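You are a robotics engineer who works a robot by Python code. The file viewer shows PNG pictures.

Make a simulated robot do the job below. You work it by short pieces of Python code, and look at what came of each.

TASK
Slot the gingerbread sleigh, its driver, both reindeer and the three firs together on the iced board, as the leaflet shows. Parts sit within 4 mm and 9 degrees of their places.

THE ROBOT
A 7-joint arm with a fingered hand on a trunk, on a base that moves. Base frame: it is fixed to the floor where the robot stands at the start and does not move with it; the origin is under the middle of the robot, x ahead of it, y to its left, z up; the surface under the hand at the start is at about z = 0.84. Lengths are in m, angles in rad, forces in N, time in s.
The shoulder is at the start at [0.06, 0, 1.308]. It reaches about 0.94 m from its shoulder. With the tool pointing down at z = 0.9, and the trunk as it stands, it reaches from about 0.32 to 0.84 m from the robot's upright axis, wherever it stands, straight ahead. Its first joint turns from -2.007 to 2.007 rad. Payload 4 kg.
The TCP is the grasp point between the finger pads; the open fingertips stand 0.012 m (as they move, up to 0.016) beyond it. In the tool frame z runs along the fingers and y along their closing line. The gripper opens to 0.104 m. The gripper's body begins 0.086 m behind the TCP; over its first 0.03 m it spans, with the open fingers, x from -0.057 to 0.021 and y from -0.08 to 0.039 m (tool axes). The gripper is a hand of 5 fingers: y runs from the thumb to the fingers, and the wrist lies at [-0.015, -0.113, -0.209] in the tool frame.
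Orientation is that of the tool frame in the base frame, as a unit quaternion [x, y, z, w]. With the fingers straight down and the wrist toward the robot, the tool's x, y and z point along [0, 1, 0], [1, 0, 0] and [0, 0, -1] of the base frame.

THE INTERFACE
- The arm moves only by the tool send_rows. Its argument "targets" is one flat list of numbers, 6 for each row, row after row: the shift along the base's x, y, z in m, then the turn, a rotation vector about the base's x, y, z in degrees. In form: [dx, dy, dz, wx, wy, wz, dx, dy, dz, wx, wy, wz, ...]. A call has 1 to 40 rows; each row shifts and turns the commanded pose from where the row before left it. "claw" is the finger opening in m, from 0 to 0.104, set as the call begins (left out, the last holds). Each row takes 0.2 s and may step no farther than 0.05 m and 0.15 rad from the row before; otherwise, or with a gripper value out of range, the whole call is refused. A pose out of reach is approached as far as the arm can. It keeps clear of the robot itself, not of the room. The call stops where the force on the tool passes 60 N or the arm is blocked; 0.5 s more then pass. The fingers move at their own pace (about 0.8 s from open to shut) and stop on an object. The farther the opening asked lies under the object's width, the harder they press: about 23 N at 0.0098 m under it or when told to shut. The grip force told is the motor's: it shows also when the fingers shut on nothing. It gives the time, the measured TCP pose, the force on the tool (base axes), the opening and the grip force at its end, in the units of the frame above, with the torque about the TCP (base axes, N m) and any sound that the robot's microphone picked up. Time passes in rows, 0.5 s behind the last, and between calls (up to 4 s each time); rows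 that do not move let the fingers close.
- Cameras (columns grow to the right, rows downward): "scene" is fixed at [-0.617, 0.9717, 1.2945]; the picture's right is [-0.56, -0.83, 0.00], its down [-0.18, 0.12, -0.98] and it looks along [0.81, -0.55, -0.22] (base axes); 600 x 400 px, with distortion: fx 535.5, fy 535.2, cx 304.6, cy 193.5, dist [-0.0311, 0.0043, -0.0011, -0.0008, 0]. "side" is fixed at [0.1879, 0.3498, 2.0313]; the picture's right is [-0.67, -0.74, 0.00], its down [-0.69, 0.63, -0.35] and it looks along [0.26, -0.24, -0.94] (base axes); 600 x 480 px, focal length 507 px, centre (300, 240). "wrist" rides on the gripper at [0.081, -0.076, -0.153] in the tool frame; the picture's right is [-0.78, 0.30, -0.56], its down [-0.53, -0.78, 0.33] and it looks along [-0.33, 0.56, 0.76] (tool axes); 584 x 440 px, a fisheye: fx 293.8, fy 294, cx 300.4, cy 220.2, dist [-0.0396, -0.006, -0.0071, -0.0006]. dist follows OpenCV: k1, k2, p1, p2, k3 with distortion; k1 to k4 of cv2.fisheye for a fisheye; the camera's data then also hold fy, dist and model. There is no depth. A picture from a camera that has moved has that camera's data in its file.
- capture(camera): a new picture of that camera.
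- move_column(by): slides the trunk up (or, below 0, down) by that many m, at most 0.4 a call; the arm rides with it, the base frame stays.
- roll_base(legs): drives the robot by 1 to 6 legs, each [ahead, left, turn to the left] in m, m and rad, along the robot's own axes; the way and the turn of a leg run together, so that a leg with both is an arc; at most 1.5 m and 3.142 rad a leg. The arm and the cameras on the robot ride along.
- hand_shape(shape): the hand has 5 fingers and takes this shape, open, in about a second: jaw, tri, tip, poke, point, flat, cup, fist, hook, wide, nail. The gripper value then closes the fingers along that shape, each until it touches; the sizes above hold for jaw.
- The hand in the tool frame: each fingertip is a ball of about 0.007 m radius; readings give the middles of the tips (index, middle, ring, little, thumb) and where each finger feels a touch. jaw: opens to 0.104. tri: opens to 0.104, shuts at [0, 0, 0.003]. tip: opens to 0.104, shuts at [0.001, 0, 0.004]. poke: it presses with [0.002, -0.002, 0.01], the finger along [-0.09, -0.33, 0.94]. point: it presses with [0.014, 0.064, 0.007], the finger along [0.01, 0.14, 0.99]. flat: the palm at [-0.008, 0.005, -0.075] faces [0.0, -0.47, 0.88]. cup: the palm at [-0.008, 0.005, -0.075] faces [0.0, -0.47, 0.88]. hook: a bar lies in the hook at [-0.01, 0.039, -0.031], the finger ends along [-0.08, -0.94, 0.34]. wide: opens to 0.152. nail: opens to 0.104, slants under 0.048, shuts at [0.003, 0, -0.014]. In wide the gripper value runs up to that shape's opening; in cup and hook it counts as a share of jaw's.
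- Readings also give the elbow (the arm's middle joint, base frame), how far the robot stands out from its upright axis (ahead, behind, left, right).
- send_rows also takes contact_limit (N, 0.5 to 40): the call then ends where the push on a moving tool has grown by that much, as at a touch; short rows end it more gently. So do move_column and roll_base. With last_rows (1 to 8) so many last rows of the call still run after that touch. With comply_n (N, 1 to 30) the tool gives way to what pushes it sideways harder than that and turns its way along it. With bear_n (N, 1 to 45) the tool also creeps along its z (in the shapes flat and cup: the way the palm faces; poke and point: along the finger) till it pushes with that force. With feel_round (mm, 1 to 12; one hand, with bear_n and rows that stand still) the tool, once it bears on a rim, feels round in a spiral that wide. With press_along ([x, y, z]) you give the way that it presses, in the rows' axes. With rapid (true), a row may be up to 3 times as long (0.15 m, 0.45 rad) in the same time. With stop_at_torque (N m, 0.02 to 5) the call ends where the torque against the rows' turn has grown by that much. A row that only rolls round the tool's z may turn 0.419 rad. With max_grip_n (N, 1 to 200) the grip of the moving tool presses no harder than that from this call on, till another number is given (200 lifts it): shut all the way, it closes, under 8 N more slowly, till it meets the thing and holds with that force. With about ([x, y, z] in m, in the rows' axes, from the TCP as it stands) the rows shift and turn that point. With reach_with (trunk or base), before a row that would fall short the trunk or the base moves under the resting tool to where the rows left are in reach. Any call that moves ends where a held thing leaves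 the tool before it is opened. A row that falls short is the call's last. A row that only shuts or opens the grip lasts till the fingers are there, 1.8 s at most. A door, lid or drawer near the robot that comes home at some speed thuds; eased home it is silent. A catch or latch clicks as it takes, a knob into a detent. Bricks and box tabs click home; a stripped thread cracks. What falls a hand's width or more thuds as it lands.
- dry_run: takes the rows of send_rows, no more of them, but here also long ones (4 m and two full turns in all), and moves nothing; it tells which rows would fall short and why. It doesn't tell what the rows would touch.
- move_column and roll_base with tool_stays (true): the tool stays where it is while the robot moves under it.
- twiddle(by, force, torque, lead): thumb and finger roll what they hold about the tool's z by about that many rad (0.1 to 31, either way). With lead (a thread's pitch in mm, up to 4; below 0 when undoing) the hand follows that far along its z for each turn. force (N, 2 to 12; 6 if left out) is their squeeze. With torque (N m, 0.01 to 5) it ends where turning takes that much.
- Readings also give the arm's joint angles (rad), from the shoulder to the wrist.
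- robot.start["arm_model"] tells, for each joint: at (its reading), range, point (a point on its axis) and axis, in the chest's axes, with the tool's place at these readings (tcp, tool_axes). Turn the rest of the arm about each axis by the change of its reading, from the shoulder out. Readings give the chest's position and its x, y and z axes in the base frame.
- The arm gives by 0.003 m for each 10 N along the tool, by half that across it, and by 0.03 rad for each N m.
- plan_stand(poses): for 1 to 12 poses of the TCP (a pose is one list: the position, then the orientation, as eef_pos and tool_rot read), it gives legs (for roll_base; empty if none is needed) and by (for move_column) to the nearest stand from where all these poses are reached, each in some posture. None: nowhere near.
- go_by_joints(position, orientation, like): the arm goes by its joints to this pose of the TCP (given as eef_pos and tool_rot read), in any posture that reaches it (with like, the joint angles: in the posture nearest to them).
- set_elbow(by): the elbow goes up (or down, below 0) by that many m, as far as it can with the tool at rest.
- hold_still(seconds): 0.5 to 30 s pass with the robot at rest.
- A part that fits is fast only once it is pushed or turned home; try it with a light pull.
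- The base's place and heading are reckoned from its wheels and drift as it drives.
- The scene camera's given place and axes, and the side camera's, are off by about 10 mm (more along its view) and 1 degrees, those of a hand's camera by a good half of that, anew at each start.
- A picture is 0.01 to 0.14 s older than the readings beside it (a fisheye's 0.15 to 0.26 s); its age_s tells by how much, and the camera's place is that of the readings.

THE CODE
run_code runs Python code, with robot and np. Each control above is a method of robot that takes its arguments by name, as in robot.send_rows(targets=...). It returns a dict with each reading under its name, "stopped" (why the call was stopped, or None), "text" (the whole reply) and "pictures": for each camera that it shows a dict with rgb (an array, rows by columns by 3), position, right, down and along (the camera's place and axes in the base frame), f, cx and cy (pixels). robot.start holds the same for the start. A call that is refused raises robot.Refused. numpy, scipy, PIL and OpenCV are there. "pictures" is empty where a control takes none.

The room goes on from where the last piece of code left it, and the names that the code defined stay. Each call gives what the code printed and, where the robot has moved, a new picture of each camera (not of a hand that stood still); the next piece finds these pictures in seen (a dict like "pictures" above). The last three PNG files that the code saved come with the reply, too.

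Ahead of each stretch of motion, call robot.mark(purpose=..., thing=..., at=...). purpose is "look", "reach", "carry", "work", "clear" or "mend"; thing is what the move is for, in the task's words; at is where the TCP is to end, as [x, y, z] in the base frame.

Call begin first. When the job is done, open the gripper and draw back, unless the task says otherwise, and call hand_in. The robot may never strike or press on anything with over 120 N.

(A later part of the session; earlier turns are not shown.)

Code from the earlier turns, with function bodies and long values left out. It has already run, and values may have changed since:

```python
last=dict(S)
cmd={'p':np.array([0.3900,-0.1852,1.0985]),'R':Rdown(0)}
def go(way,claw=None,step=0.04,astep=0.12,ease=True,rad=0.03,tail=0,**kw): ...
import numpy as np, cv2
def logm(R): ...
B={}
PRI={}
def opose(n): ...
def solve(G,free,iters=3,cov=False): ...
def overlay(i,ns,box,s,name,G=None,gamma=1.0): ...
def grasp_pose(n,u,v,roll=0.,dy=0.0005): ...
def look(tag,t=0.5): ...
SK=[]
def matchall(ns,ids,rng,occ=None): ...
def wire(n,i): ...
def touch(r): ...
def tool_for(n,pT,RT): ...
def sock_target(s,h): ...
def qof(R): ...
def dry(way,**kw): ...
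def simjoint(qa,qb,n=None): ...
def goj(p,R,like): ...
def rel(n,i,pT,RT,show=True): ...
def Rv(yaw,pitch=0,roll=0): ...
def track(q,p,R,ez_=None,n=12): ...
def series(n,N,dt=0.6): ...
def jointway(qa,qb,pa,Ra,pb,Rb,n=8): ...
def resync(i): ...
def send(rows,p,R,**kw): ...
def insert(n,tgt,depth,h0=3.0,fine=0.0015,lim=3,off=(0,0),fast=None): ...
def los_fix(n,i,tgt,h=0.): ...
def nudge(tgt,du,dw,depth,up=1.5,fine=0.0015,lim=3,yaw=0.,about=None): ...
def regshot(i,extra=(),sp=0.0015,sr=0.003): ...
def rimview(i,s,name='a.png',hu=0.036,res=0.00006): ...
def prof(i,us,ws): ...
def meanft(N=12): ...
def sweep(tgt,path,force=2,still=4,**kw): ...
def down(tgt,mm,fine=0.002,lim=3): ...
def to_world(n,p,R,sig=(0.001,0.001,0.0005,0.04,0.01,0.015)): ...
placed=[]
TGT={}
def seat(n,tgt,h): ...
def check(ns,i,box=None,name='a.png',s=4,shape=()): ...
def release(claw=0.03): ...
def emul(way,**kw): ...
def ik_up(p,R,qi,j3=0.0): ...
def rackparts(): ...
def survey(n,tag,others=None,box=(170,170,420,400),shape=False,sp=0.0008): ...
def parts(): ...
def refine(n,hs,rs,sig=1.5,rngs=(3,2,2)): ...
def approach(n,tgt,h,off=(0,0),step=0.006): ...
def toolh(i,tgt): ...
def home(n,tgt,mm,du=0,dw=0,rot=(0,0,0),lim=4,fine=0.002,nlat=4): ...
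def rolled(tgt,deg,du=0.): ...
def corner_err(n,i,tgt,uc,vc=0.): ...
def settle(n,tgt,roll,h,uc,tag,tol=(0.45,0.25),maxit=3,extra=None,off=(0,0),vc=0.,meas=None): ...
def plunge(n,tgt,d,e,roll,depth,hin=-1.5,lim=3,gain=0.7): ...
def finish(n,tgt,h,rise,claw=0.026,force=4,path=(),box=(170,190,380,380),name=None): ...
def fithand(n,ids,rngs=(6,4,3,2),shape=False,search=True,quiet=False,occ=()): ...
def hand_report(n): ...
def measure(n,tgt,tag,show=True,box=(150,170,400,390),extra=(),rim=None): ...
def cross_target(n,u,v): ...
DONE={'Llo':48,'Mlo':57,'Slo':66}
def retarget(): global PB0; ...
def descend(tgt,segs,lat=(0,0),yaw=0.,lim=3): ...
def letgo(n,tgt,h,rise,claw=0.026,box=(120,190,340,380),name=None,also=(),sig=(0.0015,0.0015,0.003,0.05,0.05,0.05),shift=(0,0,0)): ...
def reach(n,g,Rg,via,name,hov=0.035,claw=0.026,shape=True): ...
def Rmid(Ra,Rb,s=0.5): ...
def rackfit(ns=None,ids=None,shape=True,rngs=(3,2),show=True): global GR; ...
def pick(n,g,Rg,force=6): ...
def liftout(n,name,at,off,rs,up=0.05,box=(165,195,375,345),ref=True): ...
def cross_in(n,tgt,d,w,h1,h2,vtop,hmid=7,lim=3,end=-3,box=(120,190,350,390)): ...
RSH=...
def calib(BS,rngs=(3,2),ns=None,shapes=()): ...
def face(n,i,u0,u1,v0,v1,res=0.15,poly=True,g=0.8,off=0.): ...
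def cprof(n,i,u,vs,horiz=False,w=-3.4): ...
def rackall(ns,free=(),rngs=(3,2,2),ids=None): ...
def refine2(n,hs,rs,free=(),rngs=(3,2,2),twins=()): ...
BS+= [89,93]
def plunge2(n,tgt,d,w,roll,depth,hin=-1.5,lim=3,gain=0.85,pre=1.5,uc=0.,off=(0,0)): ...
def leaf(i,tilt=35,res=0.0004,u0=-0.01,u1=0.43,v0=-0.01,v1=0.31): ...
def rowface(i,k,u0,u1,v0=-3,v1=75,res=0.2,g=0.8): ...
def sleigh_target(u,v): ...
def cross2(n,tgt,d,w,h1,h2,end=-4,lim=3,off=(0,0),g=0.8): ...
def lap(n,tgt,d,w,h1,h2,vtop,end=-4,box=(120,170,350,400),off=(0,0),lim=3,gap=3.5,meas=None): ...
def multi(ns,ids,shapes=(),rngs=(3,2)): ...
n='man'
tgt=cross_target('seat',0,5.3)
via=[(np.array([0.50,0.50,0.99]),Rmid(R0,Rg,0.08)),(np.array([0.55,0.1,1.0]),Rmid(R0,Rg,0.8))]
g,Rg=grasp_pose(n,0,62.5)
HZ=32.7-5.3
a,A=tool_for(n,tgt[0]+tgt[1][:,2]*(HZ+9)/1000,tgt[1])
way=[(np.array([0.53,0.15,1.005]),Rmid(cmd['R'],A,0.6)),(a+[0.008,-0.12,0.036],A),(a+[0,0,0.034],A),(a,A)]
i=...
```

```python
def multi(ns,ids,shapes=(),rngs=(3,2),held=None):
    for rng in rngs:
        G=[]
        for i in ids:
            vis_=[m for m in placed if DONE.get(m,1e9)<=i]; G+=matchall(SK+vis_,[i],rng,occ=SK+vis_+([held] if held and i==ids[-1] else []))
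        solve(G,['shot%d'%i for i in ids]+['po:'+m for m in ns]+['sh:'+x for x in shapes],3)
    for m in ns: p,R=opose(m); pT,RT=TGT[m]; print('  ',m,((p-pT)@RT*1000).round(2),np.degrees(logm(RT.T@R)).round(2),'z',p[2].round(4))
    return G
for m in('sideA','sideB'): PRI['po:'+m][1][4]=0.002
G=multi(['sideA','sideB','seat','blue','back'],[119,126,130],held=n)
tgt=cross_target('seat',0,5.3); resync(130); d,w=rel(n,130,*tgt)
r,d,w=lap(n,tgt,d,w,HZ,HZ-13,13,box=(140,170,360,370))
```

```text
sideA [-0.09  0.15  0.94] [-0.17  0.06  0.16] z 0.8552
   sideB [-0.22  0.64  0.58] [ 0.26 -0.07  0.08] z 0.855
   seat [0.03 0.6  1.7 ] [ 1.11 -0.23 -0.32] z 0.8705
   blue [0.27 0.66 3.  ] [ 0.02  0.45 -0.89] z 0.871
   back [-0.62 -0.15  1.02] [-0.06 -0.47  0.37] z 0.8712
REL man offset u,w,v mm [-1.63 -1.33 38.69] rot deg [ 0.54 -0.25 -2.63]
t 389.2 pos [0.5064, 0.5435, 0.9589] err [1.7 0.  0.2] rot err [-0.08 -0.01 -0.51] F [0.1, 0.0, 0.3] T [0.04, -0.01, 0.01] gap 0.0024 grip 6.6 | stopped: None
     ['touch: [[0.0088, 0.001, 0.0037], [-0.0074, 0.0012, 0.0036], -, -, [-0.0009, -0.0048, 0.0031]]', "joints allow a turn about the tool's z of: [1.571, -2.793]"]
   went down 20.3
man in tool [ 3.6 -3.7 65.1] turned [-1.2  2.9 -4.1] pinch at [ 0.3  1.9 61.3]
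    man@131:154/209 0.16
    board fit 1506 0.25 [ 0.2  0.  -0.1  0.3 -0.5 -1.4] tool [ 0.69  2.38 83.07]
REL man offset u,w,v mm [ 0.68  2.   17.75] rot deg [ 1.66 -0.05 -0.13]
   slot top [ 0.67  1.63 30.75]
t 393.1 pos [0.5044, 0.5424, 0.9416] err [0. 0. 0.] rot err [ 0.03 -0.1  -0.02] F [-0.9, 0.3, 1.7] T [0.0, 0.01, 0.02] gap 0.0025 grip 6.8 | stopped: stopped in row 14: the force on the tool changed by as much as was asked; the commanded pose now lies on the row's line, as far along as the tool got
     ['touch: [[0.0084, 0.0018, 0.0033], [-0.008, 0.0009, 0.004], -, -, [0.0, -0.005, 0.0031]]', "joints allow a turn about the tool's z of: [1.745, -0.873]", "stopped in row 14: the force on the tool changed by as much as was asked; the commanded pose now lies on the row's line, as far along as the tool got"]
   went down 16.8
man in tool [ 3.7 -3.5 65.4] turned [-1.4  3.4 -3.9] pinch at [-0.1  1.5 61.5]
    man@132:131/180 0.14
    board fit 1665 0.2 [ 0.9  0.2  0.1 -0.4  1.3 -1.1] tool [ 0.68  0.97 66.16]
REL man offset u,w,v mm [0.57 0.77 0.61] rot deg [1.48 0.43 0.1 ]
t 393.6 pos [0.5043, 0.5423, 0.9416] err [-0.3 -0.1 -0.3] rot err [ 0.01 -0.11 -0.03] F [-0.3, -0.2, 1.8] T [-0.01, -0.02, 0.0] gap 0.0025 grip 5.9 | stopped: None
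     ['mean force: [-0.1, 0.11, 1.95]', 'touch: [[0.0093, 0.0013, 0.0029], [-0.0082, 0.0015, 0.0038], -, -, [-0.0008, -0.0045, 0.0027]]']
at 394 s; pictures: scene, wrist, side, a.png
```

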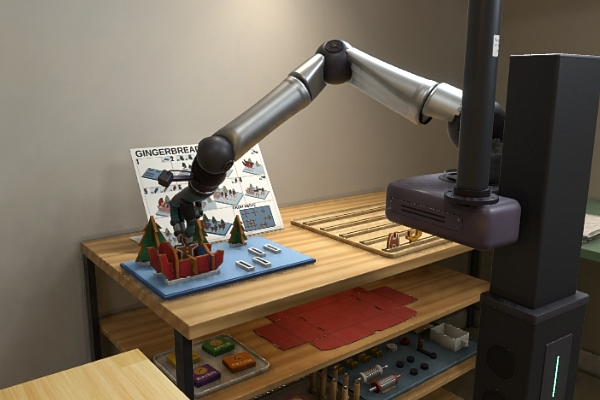

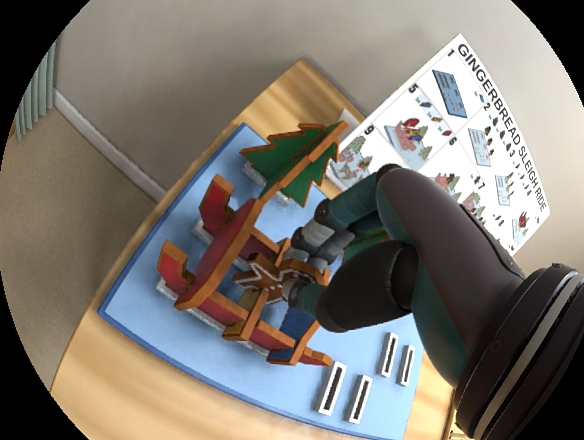

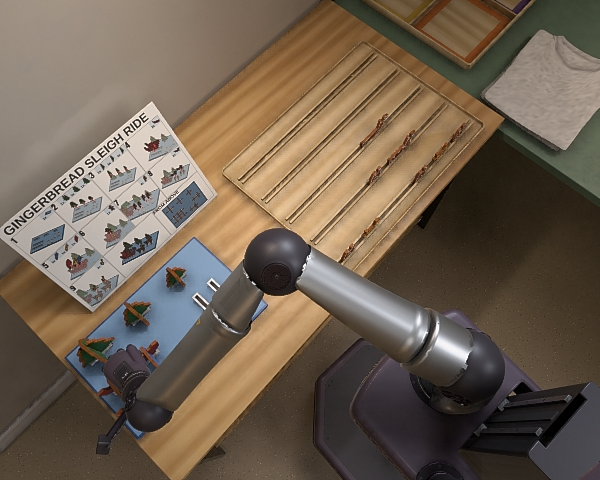

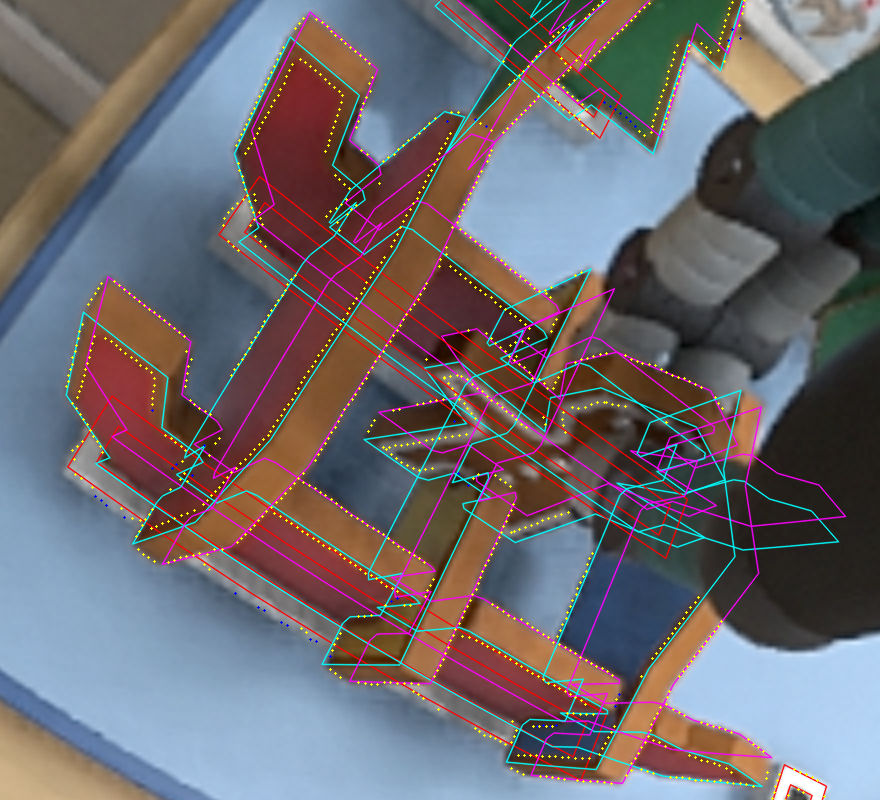

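```python
i=letgo(n,tgt,0,0.05,box=(140,160,360,380),name='driver',also=[]); BS.append(i)
```

```text
t 395.0 pos [0.5048, 0.5419, 0.9409] err [ 0.2 -0.5 -1. ] rot err [ 0.01 -0.11 -0.03] F [-0.6, -0.1, -0.3] T [-0.03, 0.01, 0.02] gap 0.0255 grip 0.1 | stopped: None
     ['mean force: [-0.05, 0.1, 0.63]', "joints allow a turn about the tool's z of: [1.745, -0.873]"]
t 396.2 pos [0.5045, 0.5422, 0.9917] err [-0.1 -0.2 -0.2] rot err [ 0.01 -0.11 -0.03] F [0.4, 0.4, 0.4] T [0.01, 0.01, -0.02] gap 0.0255 grip 0.1 | stopped: None
     ["joints allow a turn about the tool's z of: [1.571, -2.793]"]
PLACED man offset [0.53 0.32 0.54] rot [-0.31  0.3  -0.45]
     man@133:140/209 0.11
at 397 s; pictures: scene, wrist, side, a.png
```

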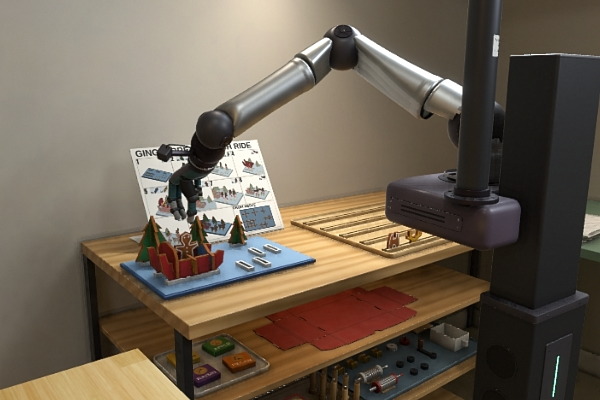

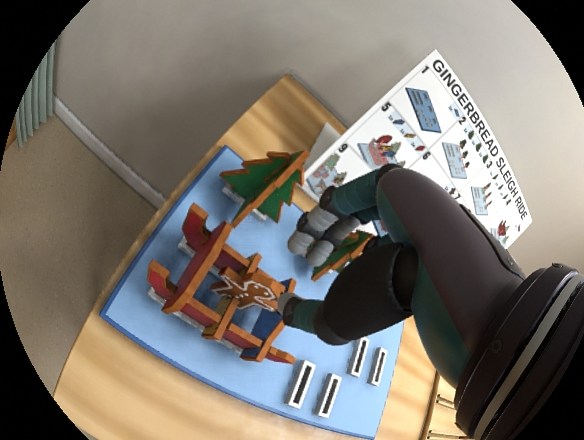

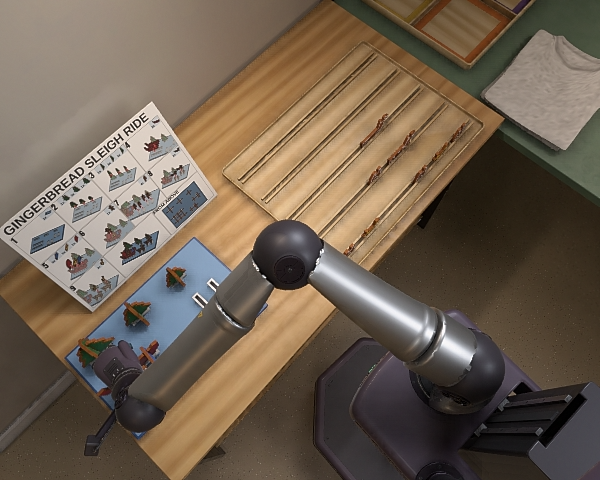

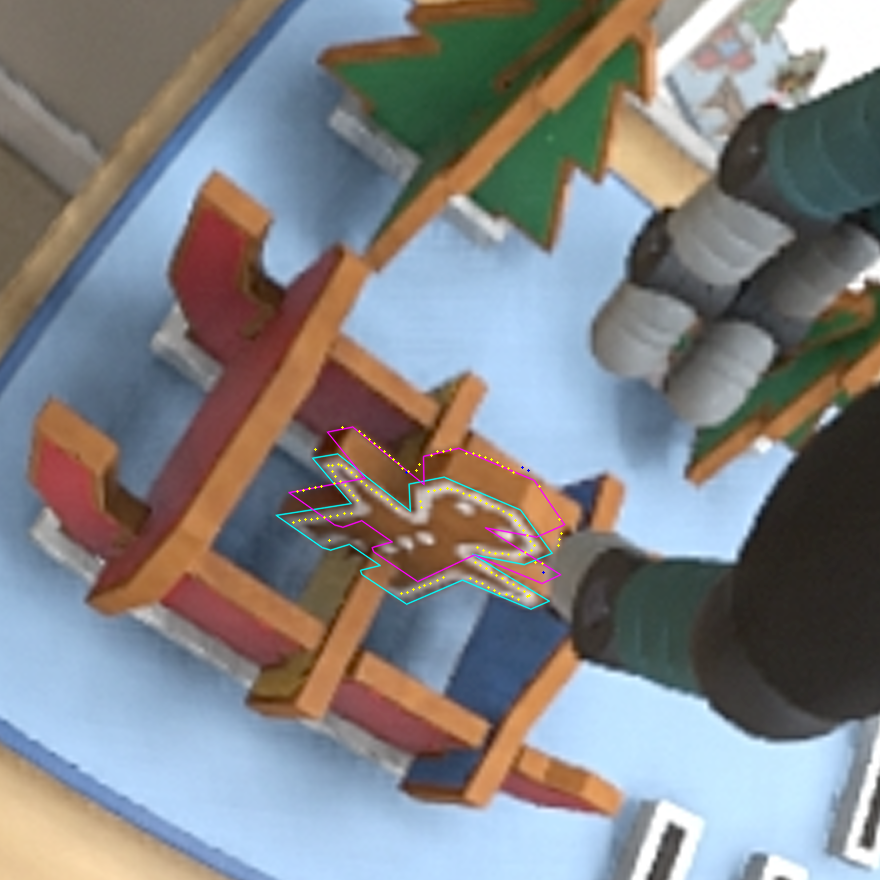

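```python
def plan_part(n,tgt,u,v,roll,via_in,via_out,hov=0.014):
    R0=cmd['R'].copy(); g,Rg=grasp_pose(n,u,v,roll=roll); p,R=opose(n); pin=(p-g)@Rg; Rin=Rg.T@R; A=tgt[1]@Rin.T; a=tgt[0]-A@pin
    via=[(np.array(p_),Rmid(R0,Rg,s_)) for p_,s_ in via_in]
    way=via+[(g+[0,0.004,0.06],Rg),(g+[0,0,0.035],Rg),(g,Rg)]
    emul(way,rad=0.05); ok=dry(way,rad=0.05)
    way2=way+[(g+[0,0,0.05],Rg),(g+[0,0.04,0.08],Rg)]+[(np.array(p_),Rmid(Rg,A,s_)) for p_,s_ in via_out]+[(a+[0,-0.04,0.06],A),(a+[0,0,0.04],A),(a-[0,0,0.01],A)]
    emul(way2,rad=0.05); ok&=dry(way2,rad=0.05,step=0.08,astep=0.2)
    return g,Rg,via,a,A,ok
n='leg1'; tgt=sock_target('s_d1a',0)
g,Rg,via,a,A,ok=plan_part(n,tgt,0,41.5,0,[((0.49,0.42,0.995),0.2),((0.43,0.12,0.97),1.0)],[((0.45,0.2,0.97),0.6)])
```

```text
emul end [ 1.33  1.1   0.8   2.33 -2.86  0.48  1.76] lo [-0.4  0.7  0.8  1.5 -2.9  0.3  1.7] hi [ 1.3  1.1  0.9  2.4 -1.7  1.1  2.1]
dry: every row is in reach
emul end [-0.    1.09  0.61  1.64 -2.86 -0.38  1.51] lo [-0.4  0.7  0.6  1.5 -2.9 -0.5  1.5] hi [ 1.3  1.1  1.   2.4 -1.7  1.1  2.1]
dry: every row is in reach
at 397 s; pictures: scene, wrist, side
```

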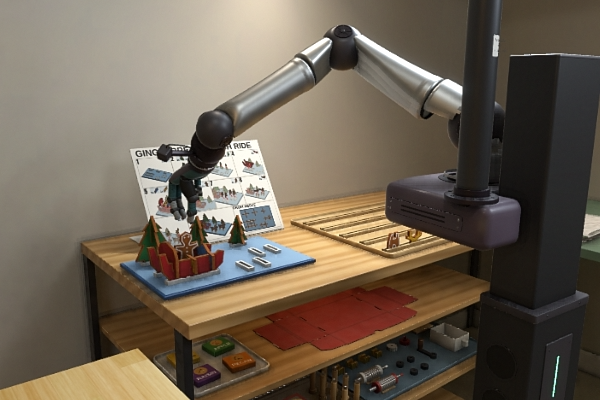

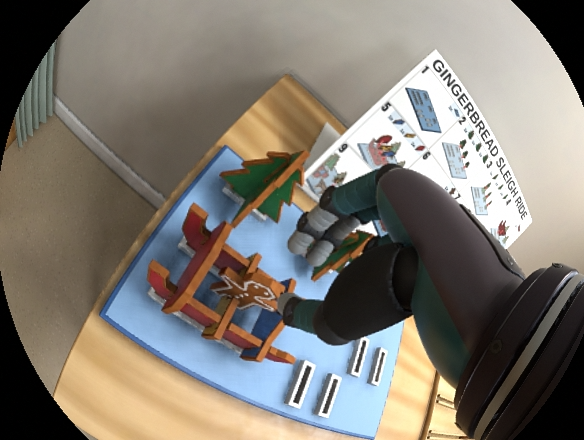

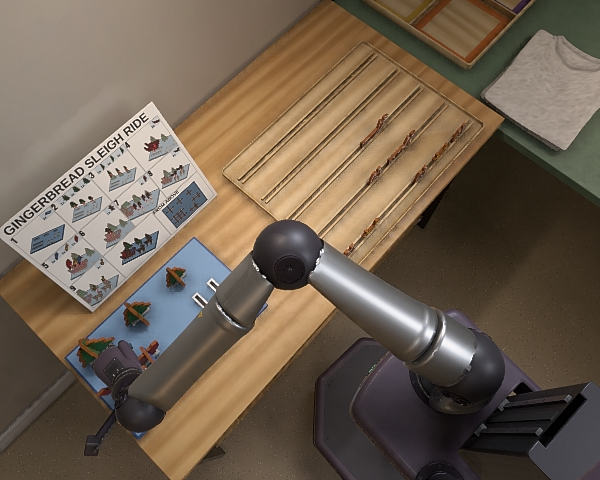

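```python
n='leg2'
g,Rg,via,a,A,ok=plan_part(n,tgt,0,41.5,0,[((0.505,0.42,0.995),0.2),((0.52,0.05,0.975),1.0)],[((0.49,0.15,0.97),0.6)])
```

```text
emul end [ 1.18  1.07  0.53  1.65 -2.57 -0.19  1.51] lo [-0.4  0.8  0.5  1.5 -2.6 -0.3  1.5] hi [ 1.2  1.1  0.9  2.2 -1.7  1.1  1.9]
dry: every row is in reach
emul end [-0.    1.09  0.61  1.64 -2.86 -0.38  1.51] lo [-0.4  0.8  0.5  1.5 -2.9 -0.5  1.5] hi [ 1.2  1.1  0.9  2.2 -1.7  1.1  1.9]
dry: every row is in reach
at 397 s; pictures: scene, wrist, side
```

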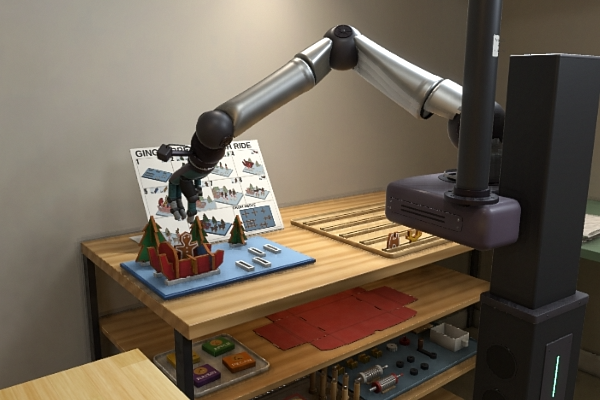

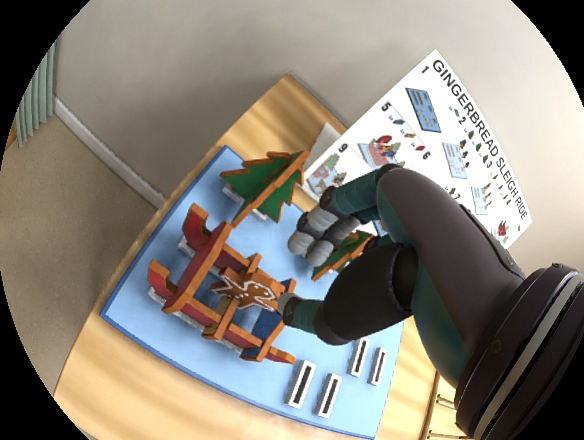

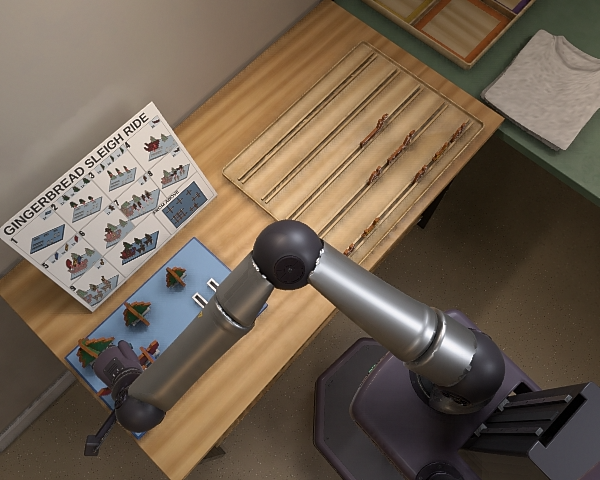

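```python
i=reach(n,g,Rg,via,'reindeer legs (1 of 4)',shape=False); print(i)
```

```text
emul end [ 1.18  1.07  0.53  1.65 -2.57 -0.19  1.51] lo [-0.4  0.8  0.5  1.5 -2.6 -0.3  1.5] hi [ 1.2  1.1  0.9  2.2 -1.7  1.1  1.9]
dry: every row is in reach
t 402.4 pos [0.5209, -0.2077, 0.9254] err [ 3.2 -0.5 -0.9] rot err [ 0.08 -0.08  0.27] F [-0.4, -0.1, -0.4] T [-0.01, -0.02, 0.01] gap 0.0255 grip 0.1 | stopped: None
     ["joints allow a turn about the tool's z of: [3.84, -5.236]"]
[1.124, 0.958, 0.463, 1.681, -2.421, -0.253, 1.45]
bodyA@134:10/10 0.07 leg2@134:93/102 0.20 bodyB@134:52/121 0.14 leg1@134:15/32 0.81 leg3@134:48/91 0.19 leg4@134:22/50 0.21 ant1@134:105/105 0.45 ant2@134:73/73 0.39 [-1.1  0.  -0.1 -0.5  1.1  0.1]
leg2 [ 0.5171 -0.2073  0.8458] [-0.2   0.05  0.04]
[[0.0, 16.1], [8.7, -0.0], [23.9, -0.0], [21.6, 28.4], [14.9, 50.5], [5.9, 50.5], [4.8, 49.5], [4.3, 36.4]]
134
at 403 s; pictures: scene, wrist, side, a.png
```

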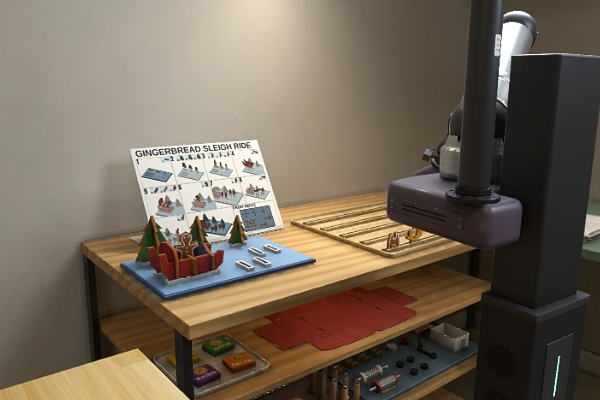

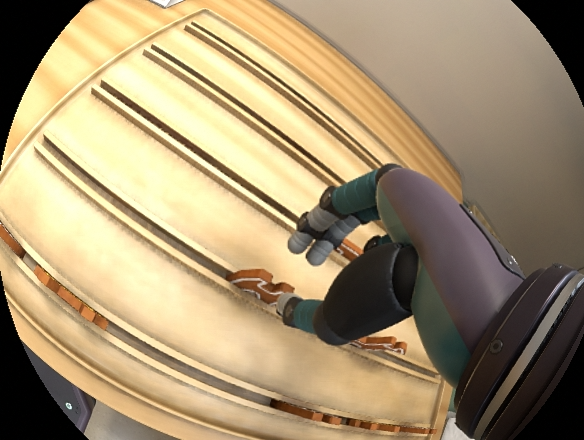

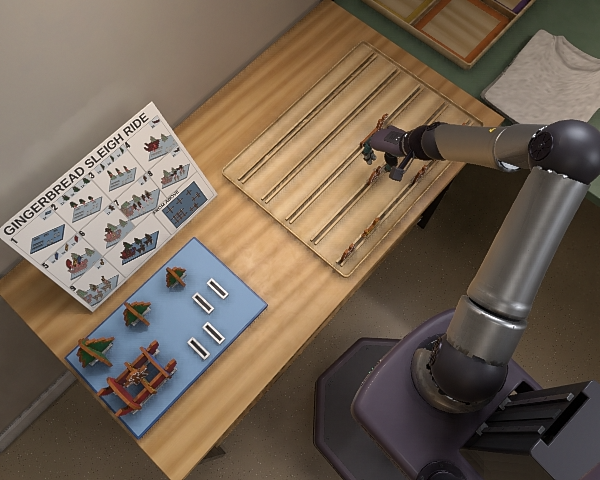

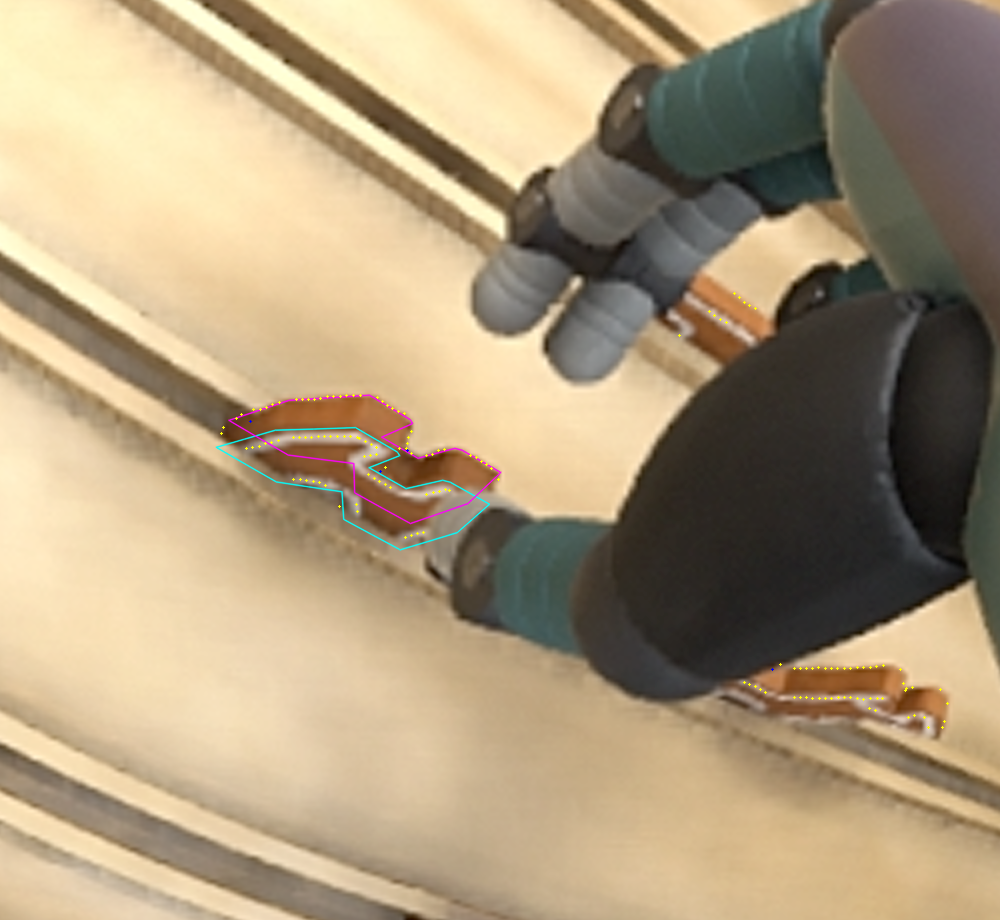

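```python
RSH.append(134)
g,Rg=grasp_pose(n,0,41)
i=pick(n,g,Rg); print(i,touch(last))
if i: i=liftout(n,'reindeer legs (1 of 4)',a,[-0.004,0.04,0.065],None,up=0.035,box=(205,235,335,335),ref=False); overlay(i,[n],(215,240,325,325),10,'b.png',None,gamma=0.8)
```

```text
t 404.2 pos [0.5175, -0.209, 0.8908] err [-0.2 -1.8 -0. ] rot err [0.16 0.01 0.27] F [-0.1, 0.4, -0.9] T [-0.02, 0.01, -0.02] gap 0.0255 grip 0.0 | stopped: None
     ["joints allow a turn about the tool's z of: [3.142, -5.236]"]
t 405.7 pos [0.5177, -0.2089, 0.8909] err [ 0.  -1.7  0.1] rot err [0.   0.   0.27] F [0.1, 0.8, 0.0] T [0.01, -0.03, -0.01] gap 0.0 grip 6.2 | stopped: None
     ['mean force: [-0.09, -0.16, 0.16]', 'touch: [[0.0083, 0.0007, 0.0045], [-0.0088, 0.0006, 0.0053], -, -, [-0.0001, -0.0058, 0.0029]]', "joints allow a turn about the tool's z of: [3.142, -5.236]"]
leg2 in tool [ 0.6 -0.3 44.9] turned [0. 0. 0.] pinch at [ 0.7 -0.3 40.9]
135 ['touch: [[0.0081, 0.0004, 0.0036], [-0.0082, 0.0003, 0.0053], -, -, [0.0005, -0.0062, 0.0032]]']
t 407.7 pos [0.5128, -0.1676, 0.9546] err [-0.7  0.4 -1.1] rot err [-0.18  0.   -0.11] F [-0.2, 1.1, -1.1] T [-0.02, -0.01, 0.0] gap 0.0 grip 6.2 | stopped: None
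     ['touch: [[0.0095, 0.0006, 0.0038], [-0.0085, -0.0001, 0.0049], -, -, [0.0008, -0.0056, 0.0022]]', "joints allow a turn about the tool's z of: [4.014, -5.236]"]
leg2 in tool [ 2.  -1.8 45.5] turned [ 1.5  2.3 -3.9] pinch at [ 0.3  2.3 41.5]
    leg2@136:104/139 0.17
['touch: [[0.0099, 0.0004, 0.0038], [-0.0083, 0.0, 0.0053], -, -, [0.0018, -0.0056, 0.0023]]']
at 408 s; pictures: scene, wrist, side, a.png, b.png
```

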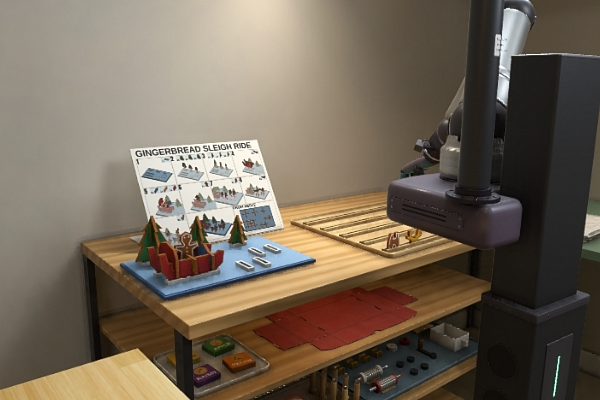

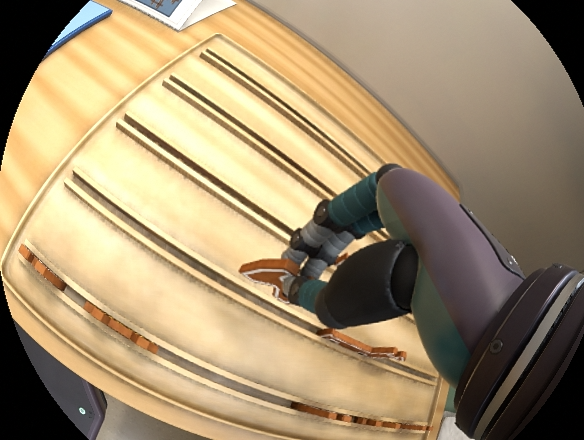

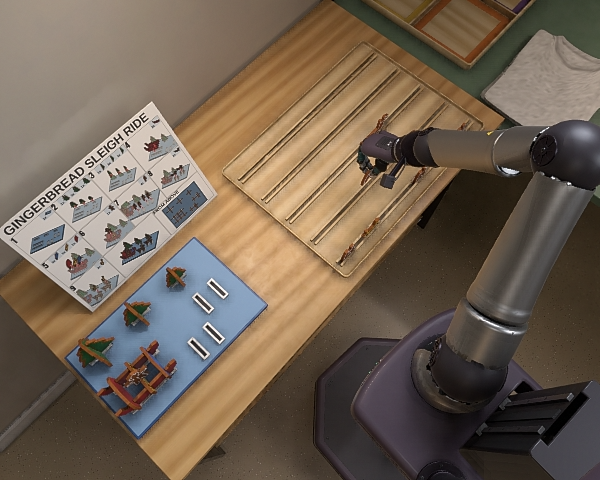

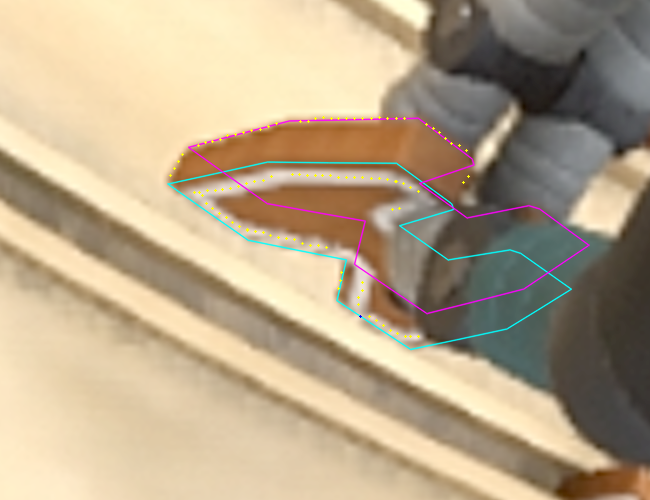

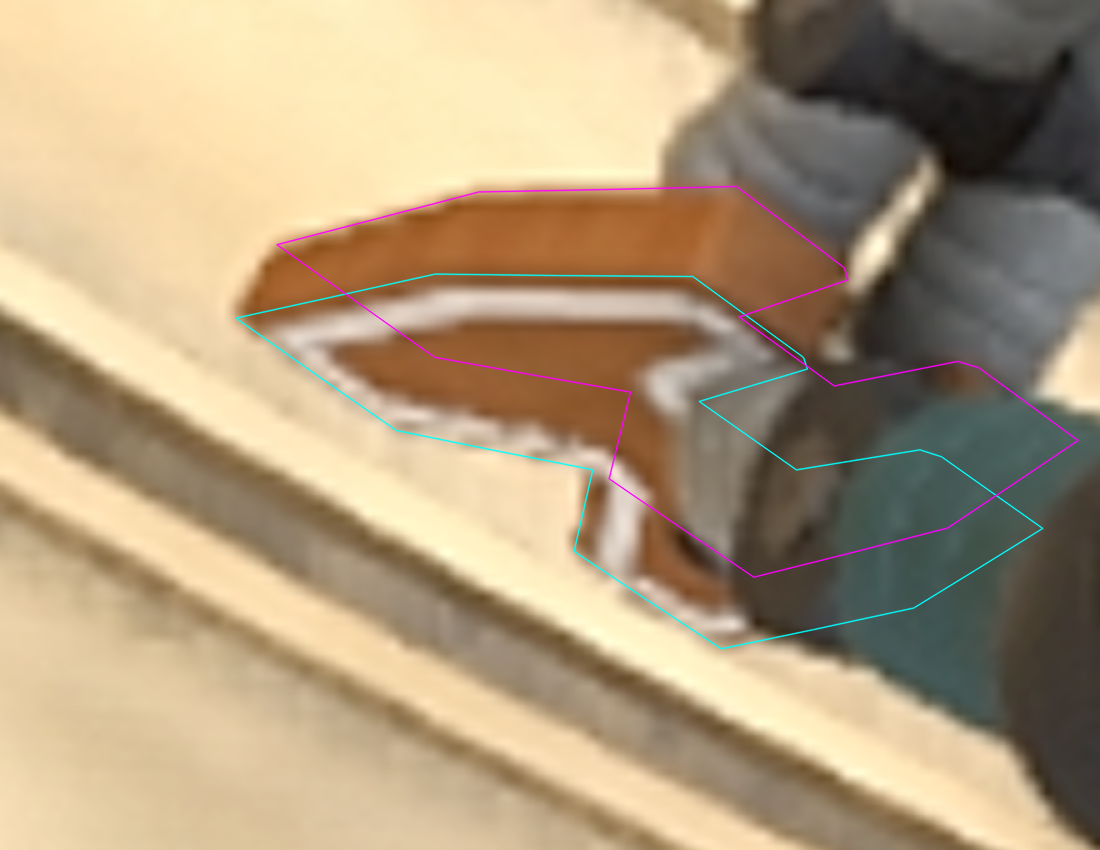

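```python
G=refine2(n,[136],[0,82,84,106,107,134],twins=['leg1'])
a,A=tool_for(n,tgt[0]+tgt[1][:,2]*0.013,rolled(tgt,-2))
way=[(np.array([0.49,0.15,0.965]),Rmid(cmd['R'],A,0.65)),(a+[0.003,-0.07,0.025],A),(a+[0,0,0.014],A),(a,A)]
emul(way,rad=0.04)
if dry(way,rad=0.04):
    r=go(way,rad=0.04); print(r['joint angles'])
    i,d,w=measure(n,tgt,n+'_hover',extra=placed,box=(170,200,350,380)); print(corner_err(n,i,tgt,-24),corner_err(n,i,tgt,24))
```

```text
leg2_136@136:105/139 0.14 leg2_r@0:46/53 0.12 leg1@0:39/53 0.10 leg2_r@82:82/95 0.11 leg2_r@84:70/85 0.08 leg2_r@106:32/32 0.13 leg1@106:118/141 0.10 leg2_r@107:24/24 0.11 leg1@107:144/174 0.10 leg2_r@134:92/104 0.17 leg1@134:15/31 0.76
[[-0.0, 16.0], [9.1, -0.0], [23.9, -0.0], [21.5, 29.0], [14.8, 50.5], [6.0, 50.8], [4.3, 49.0], [4.5, 36.3]] {}
leg2 in tool [ 2.  -1.7 45.9] turned [ 1.5  2.3 -4. ] pinch at [ 0.3  2.2 41.9]
emul end [-0.07  0.98  0.55  1.68 -2.76 -0.39  1.39] lo [-0.1  0.8  0.5  1.7 -2.8 -0.4  1.2] hi [ 1.1  1.   0.7  2.  -2.3 -0.2  1.4]
dry: every row is in reach
t 413.0 pos [0.4768, 0.4122, 0.9206] err [ 3.2  1.9 -0.8] rot err [ 0.05 -0.04 -0.37] F [0.8, 1.3, -0.3] T [0.05, 0.01, -0.02] gap 0.0 grip 5.7 | stopped: None
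     ['touch: [[0.0098, 0.0014, 0.0034], [-0.0085, -0.0002, 0.0051], -, -, [0.0011, -0.0062, 0.0014]]', "joints allow a turn about the tool's z of: [3.142, -4.887]"]
[-0.195, 0.942, 0.375, 1.674, -2.417, -0.44, 1.138]
leg2 in tool [ 2.2 -2.  45.5] turned [ 1.   2.8 -4.1] pinch at [ 0.1  2.2 41.5]
    leg2@137:103/142 0.15
    board fit 935 0.31 [-0.3 -1.9 -0.8  3.5  2.3  1.4] tool [-0.62  2.07 57.53]
REL leg2 offset u,w,v mm [ 0.55 -0.86 12.07] rot deg [-0.22 -1.41 -0.57]
[ 0.55762673 -0.62398825 11.48169222] [ 0.54076271 -1.10114274 12.66109264]
at 414 s; pictures: scene, wrist, side, a.png
```

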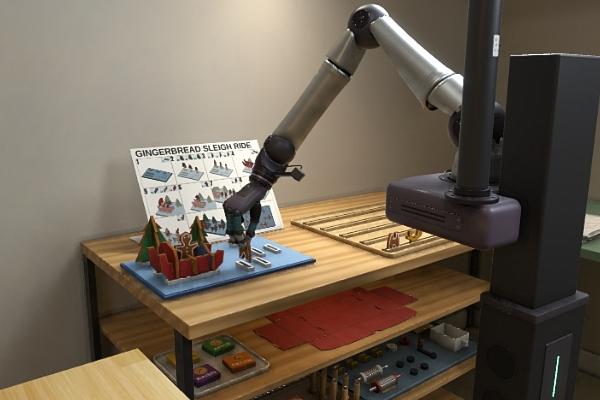

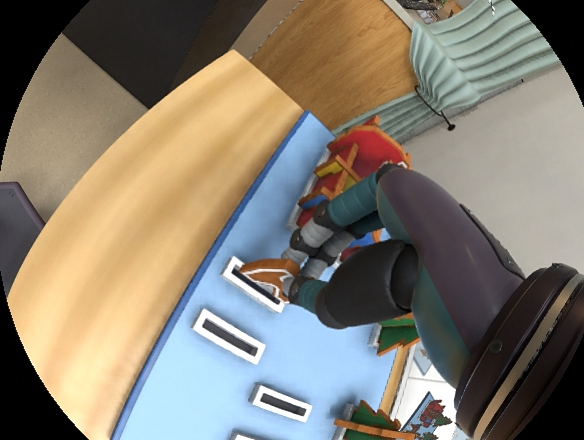

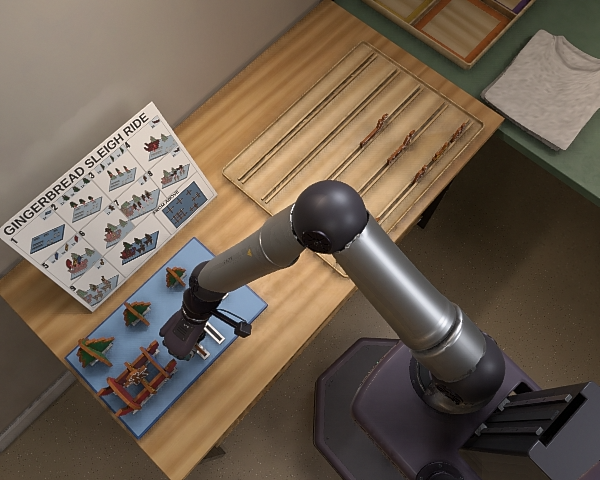

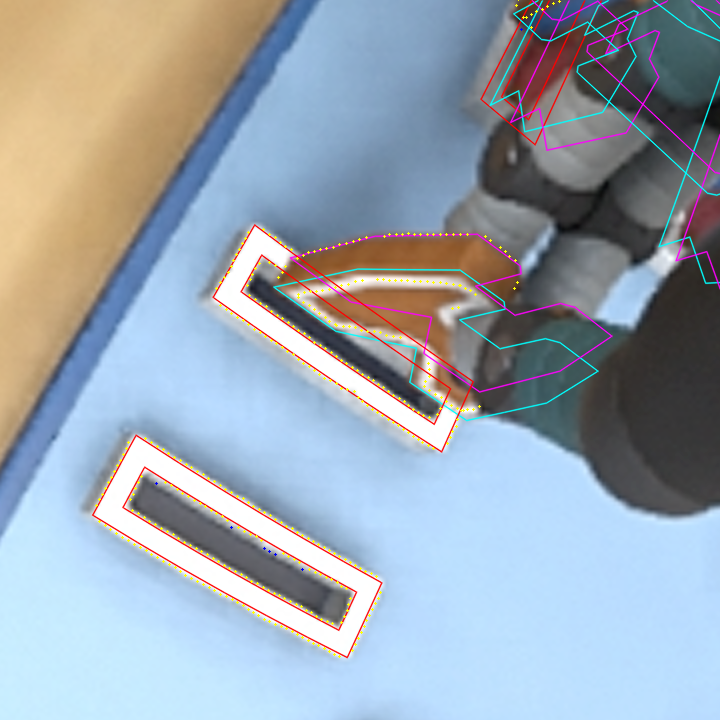

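```python
def regshot2(i,extra=(),sp=0.0015,sr=0.003,free=()):
    PRI['shot%d'%i]=(PRI['shot%d'%i][0],np.array([sp]*3+[sr]*3)); keep=B['sock'].copy(),PRI['sock']
    PRI['sock']=(keep[0].copy(),np.array([1e-3,1e-3,0.5]))
    for rng in(4,2,2): GB=matchall(SK+list(extra),[i],rng); s=solve(GB,['shot%d'%i,'sock']+list(free),3)
    b=B['sock'][2]; med=np.mean([np.median(np.abs(q['res']()*q['sig'])) for q in GB]); B['sock'][:]=keep[0]; PRI['sock']=keep[1]
    return GB,b,med
def measure2(n,tgt,tag,show=True,box=(170,200,350,380),extra=(),i=None):
    i=look(tag) if i is None else i; fithand(n,[i],quiet=True); GB,b,med=regshot2(i,extra); G=fithand(n,[i],rngs=(2,),search=False,occ=list(extra)+SK); resync(i)
    print('    board fit',sum(len(q['sig']) for q in GB),round(med,2),'bloom',round(b,2),((B['shot%d'%i]-PRI['shot%d'%i][0])*1000).round(1),'tool',((cmd['p']-tgt[0])@tgt[1]*1000).round(2))
    d,w=rel(n,i,*tgt)
    if show: overlay(i,[n]+[q['n'] for q in GB if q['n'] in SK],box,5,'a.png',G+GB,gamma=0.8)
    return i,d,w
def sockshift(s,i):
    """where socket s lies in shot i against its model (u,w mm, yaw deg), the shot held fixed"""
    keep=B['po:'+s].copy(),PRI['po:'+s],B['sock'].copy(),PRI['sock']; PRI['po:'+s]=(keep[0].copy(),np.array([0.002,0.002,1e-6,1e-6,1e-6,0.01])); PRI['sock']=(keep[2].copy(),np.array([1e-3,1e-3,0.5]))
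    for rng in(3,2): G=matchall([s],[i],rng); solve(G,['po:'+s,'sock'],3)
    d=B['po:'+s]-keep[0]; B['po:'+s][:]=keep[0]; PRI['po:'+s]=keep[1]; B['sock'][:]=keep[2]; PRI['sock']=keep[3]; return np.array([d[0]*1000,d[1]*1000,np.degrees(d[5])])
i,d,w=measure2(n,tgt,None,i=137,extra=placed)
for s_ in('s_d1a','s_d1b','s_d2a'): print(s_,sockshift(s_,137).round(2),((opose(s_)[0]-opose('board')[0])@opose('board')[1]*1000).round(2))
OFF=(-0.6,-0.6)
i,d,w,e=settle(n,tgt,-2.0,5.0,-24,n+'_near',maxit=1,off=OFF,meas=measure2); print(corner_err(n,i,tgt,-24),corner_err(n,i,tgt,24),sockshift('s_d1a',i).round(2))
overlay(i,[n,'s_d1a'],(210,235,330,335),8,'b.png',gamma=1.2);
```

```text
leg2 in tool [ 2.2 -2.  45.4] turned [ 1.   2.7 -4.1] pinch at [ 0.2  2.2 41.4]
    leg2@137:103/142 0.16
    board fit 934 0.29 bloom 0.5 [-0.4 -1.8 -0.7  3.1  2.4  1.2] tool [-0.65  2.09 57.58]
REL leg2 offset u,w,v mm [ 0.49 -0.88 12.2 ] rot deg [-0.23 -1.41 -0.58]
s_d1a [ 0.09  0.06 -0.01] [  41.02 -160.78    0.  ]
s_d1b [ 0.05 -0.    0.02] [  89.26 -160.82    0.  ]
s_d2a [ 0.01  0.06 -0.09] [121.5  -90.54   0.  ]
t 414.5 pos [0.4713, 0.4117, 0.9144] err [-1.6  2.1  1.4] rot err [-0.28 -0.28 -0.22] F [-0.3, -0.7, -0.4] T [0.02, 0.01, 0.01] gap 0.0 grip 6.1 | stopped: None
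     ['touch: [[0.0093, 0.0009, 0.0041], [-0.0082, -0.0002, 0.0053], -, -, [0.0002, -0.0061, 0.0014]]', "joints allow a turn about the tool's z of: [3.142, -4.887]"]
leg2 in tool [ 2.4 -2.2 44.9] turned [ 1.   2.8 -4.1] pinch at [ 0.4  2.5 41. ]
    leg2@138:104/143 0.14
    board fit 882 0.21 bloom 0.41 [ 0.1 -1.3  0.   2.6  2.5  0.2] tool [-4.17  2.15 51.82]
REL leg2 offset u,w,v mm [-2.71 -1.    6.89] rot deg [-0.15 -2.07  0.01]
   corner [-2.11 -0.41  6.02]
[-2.69928618 -1.00610579  6.02291816] [-2.73061608 -0.99327966  7.75685135] [0.11 0.02 0.12]
at 415 s; pictures: scene, wrist, side, a.png, b.png
```

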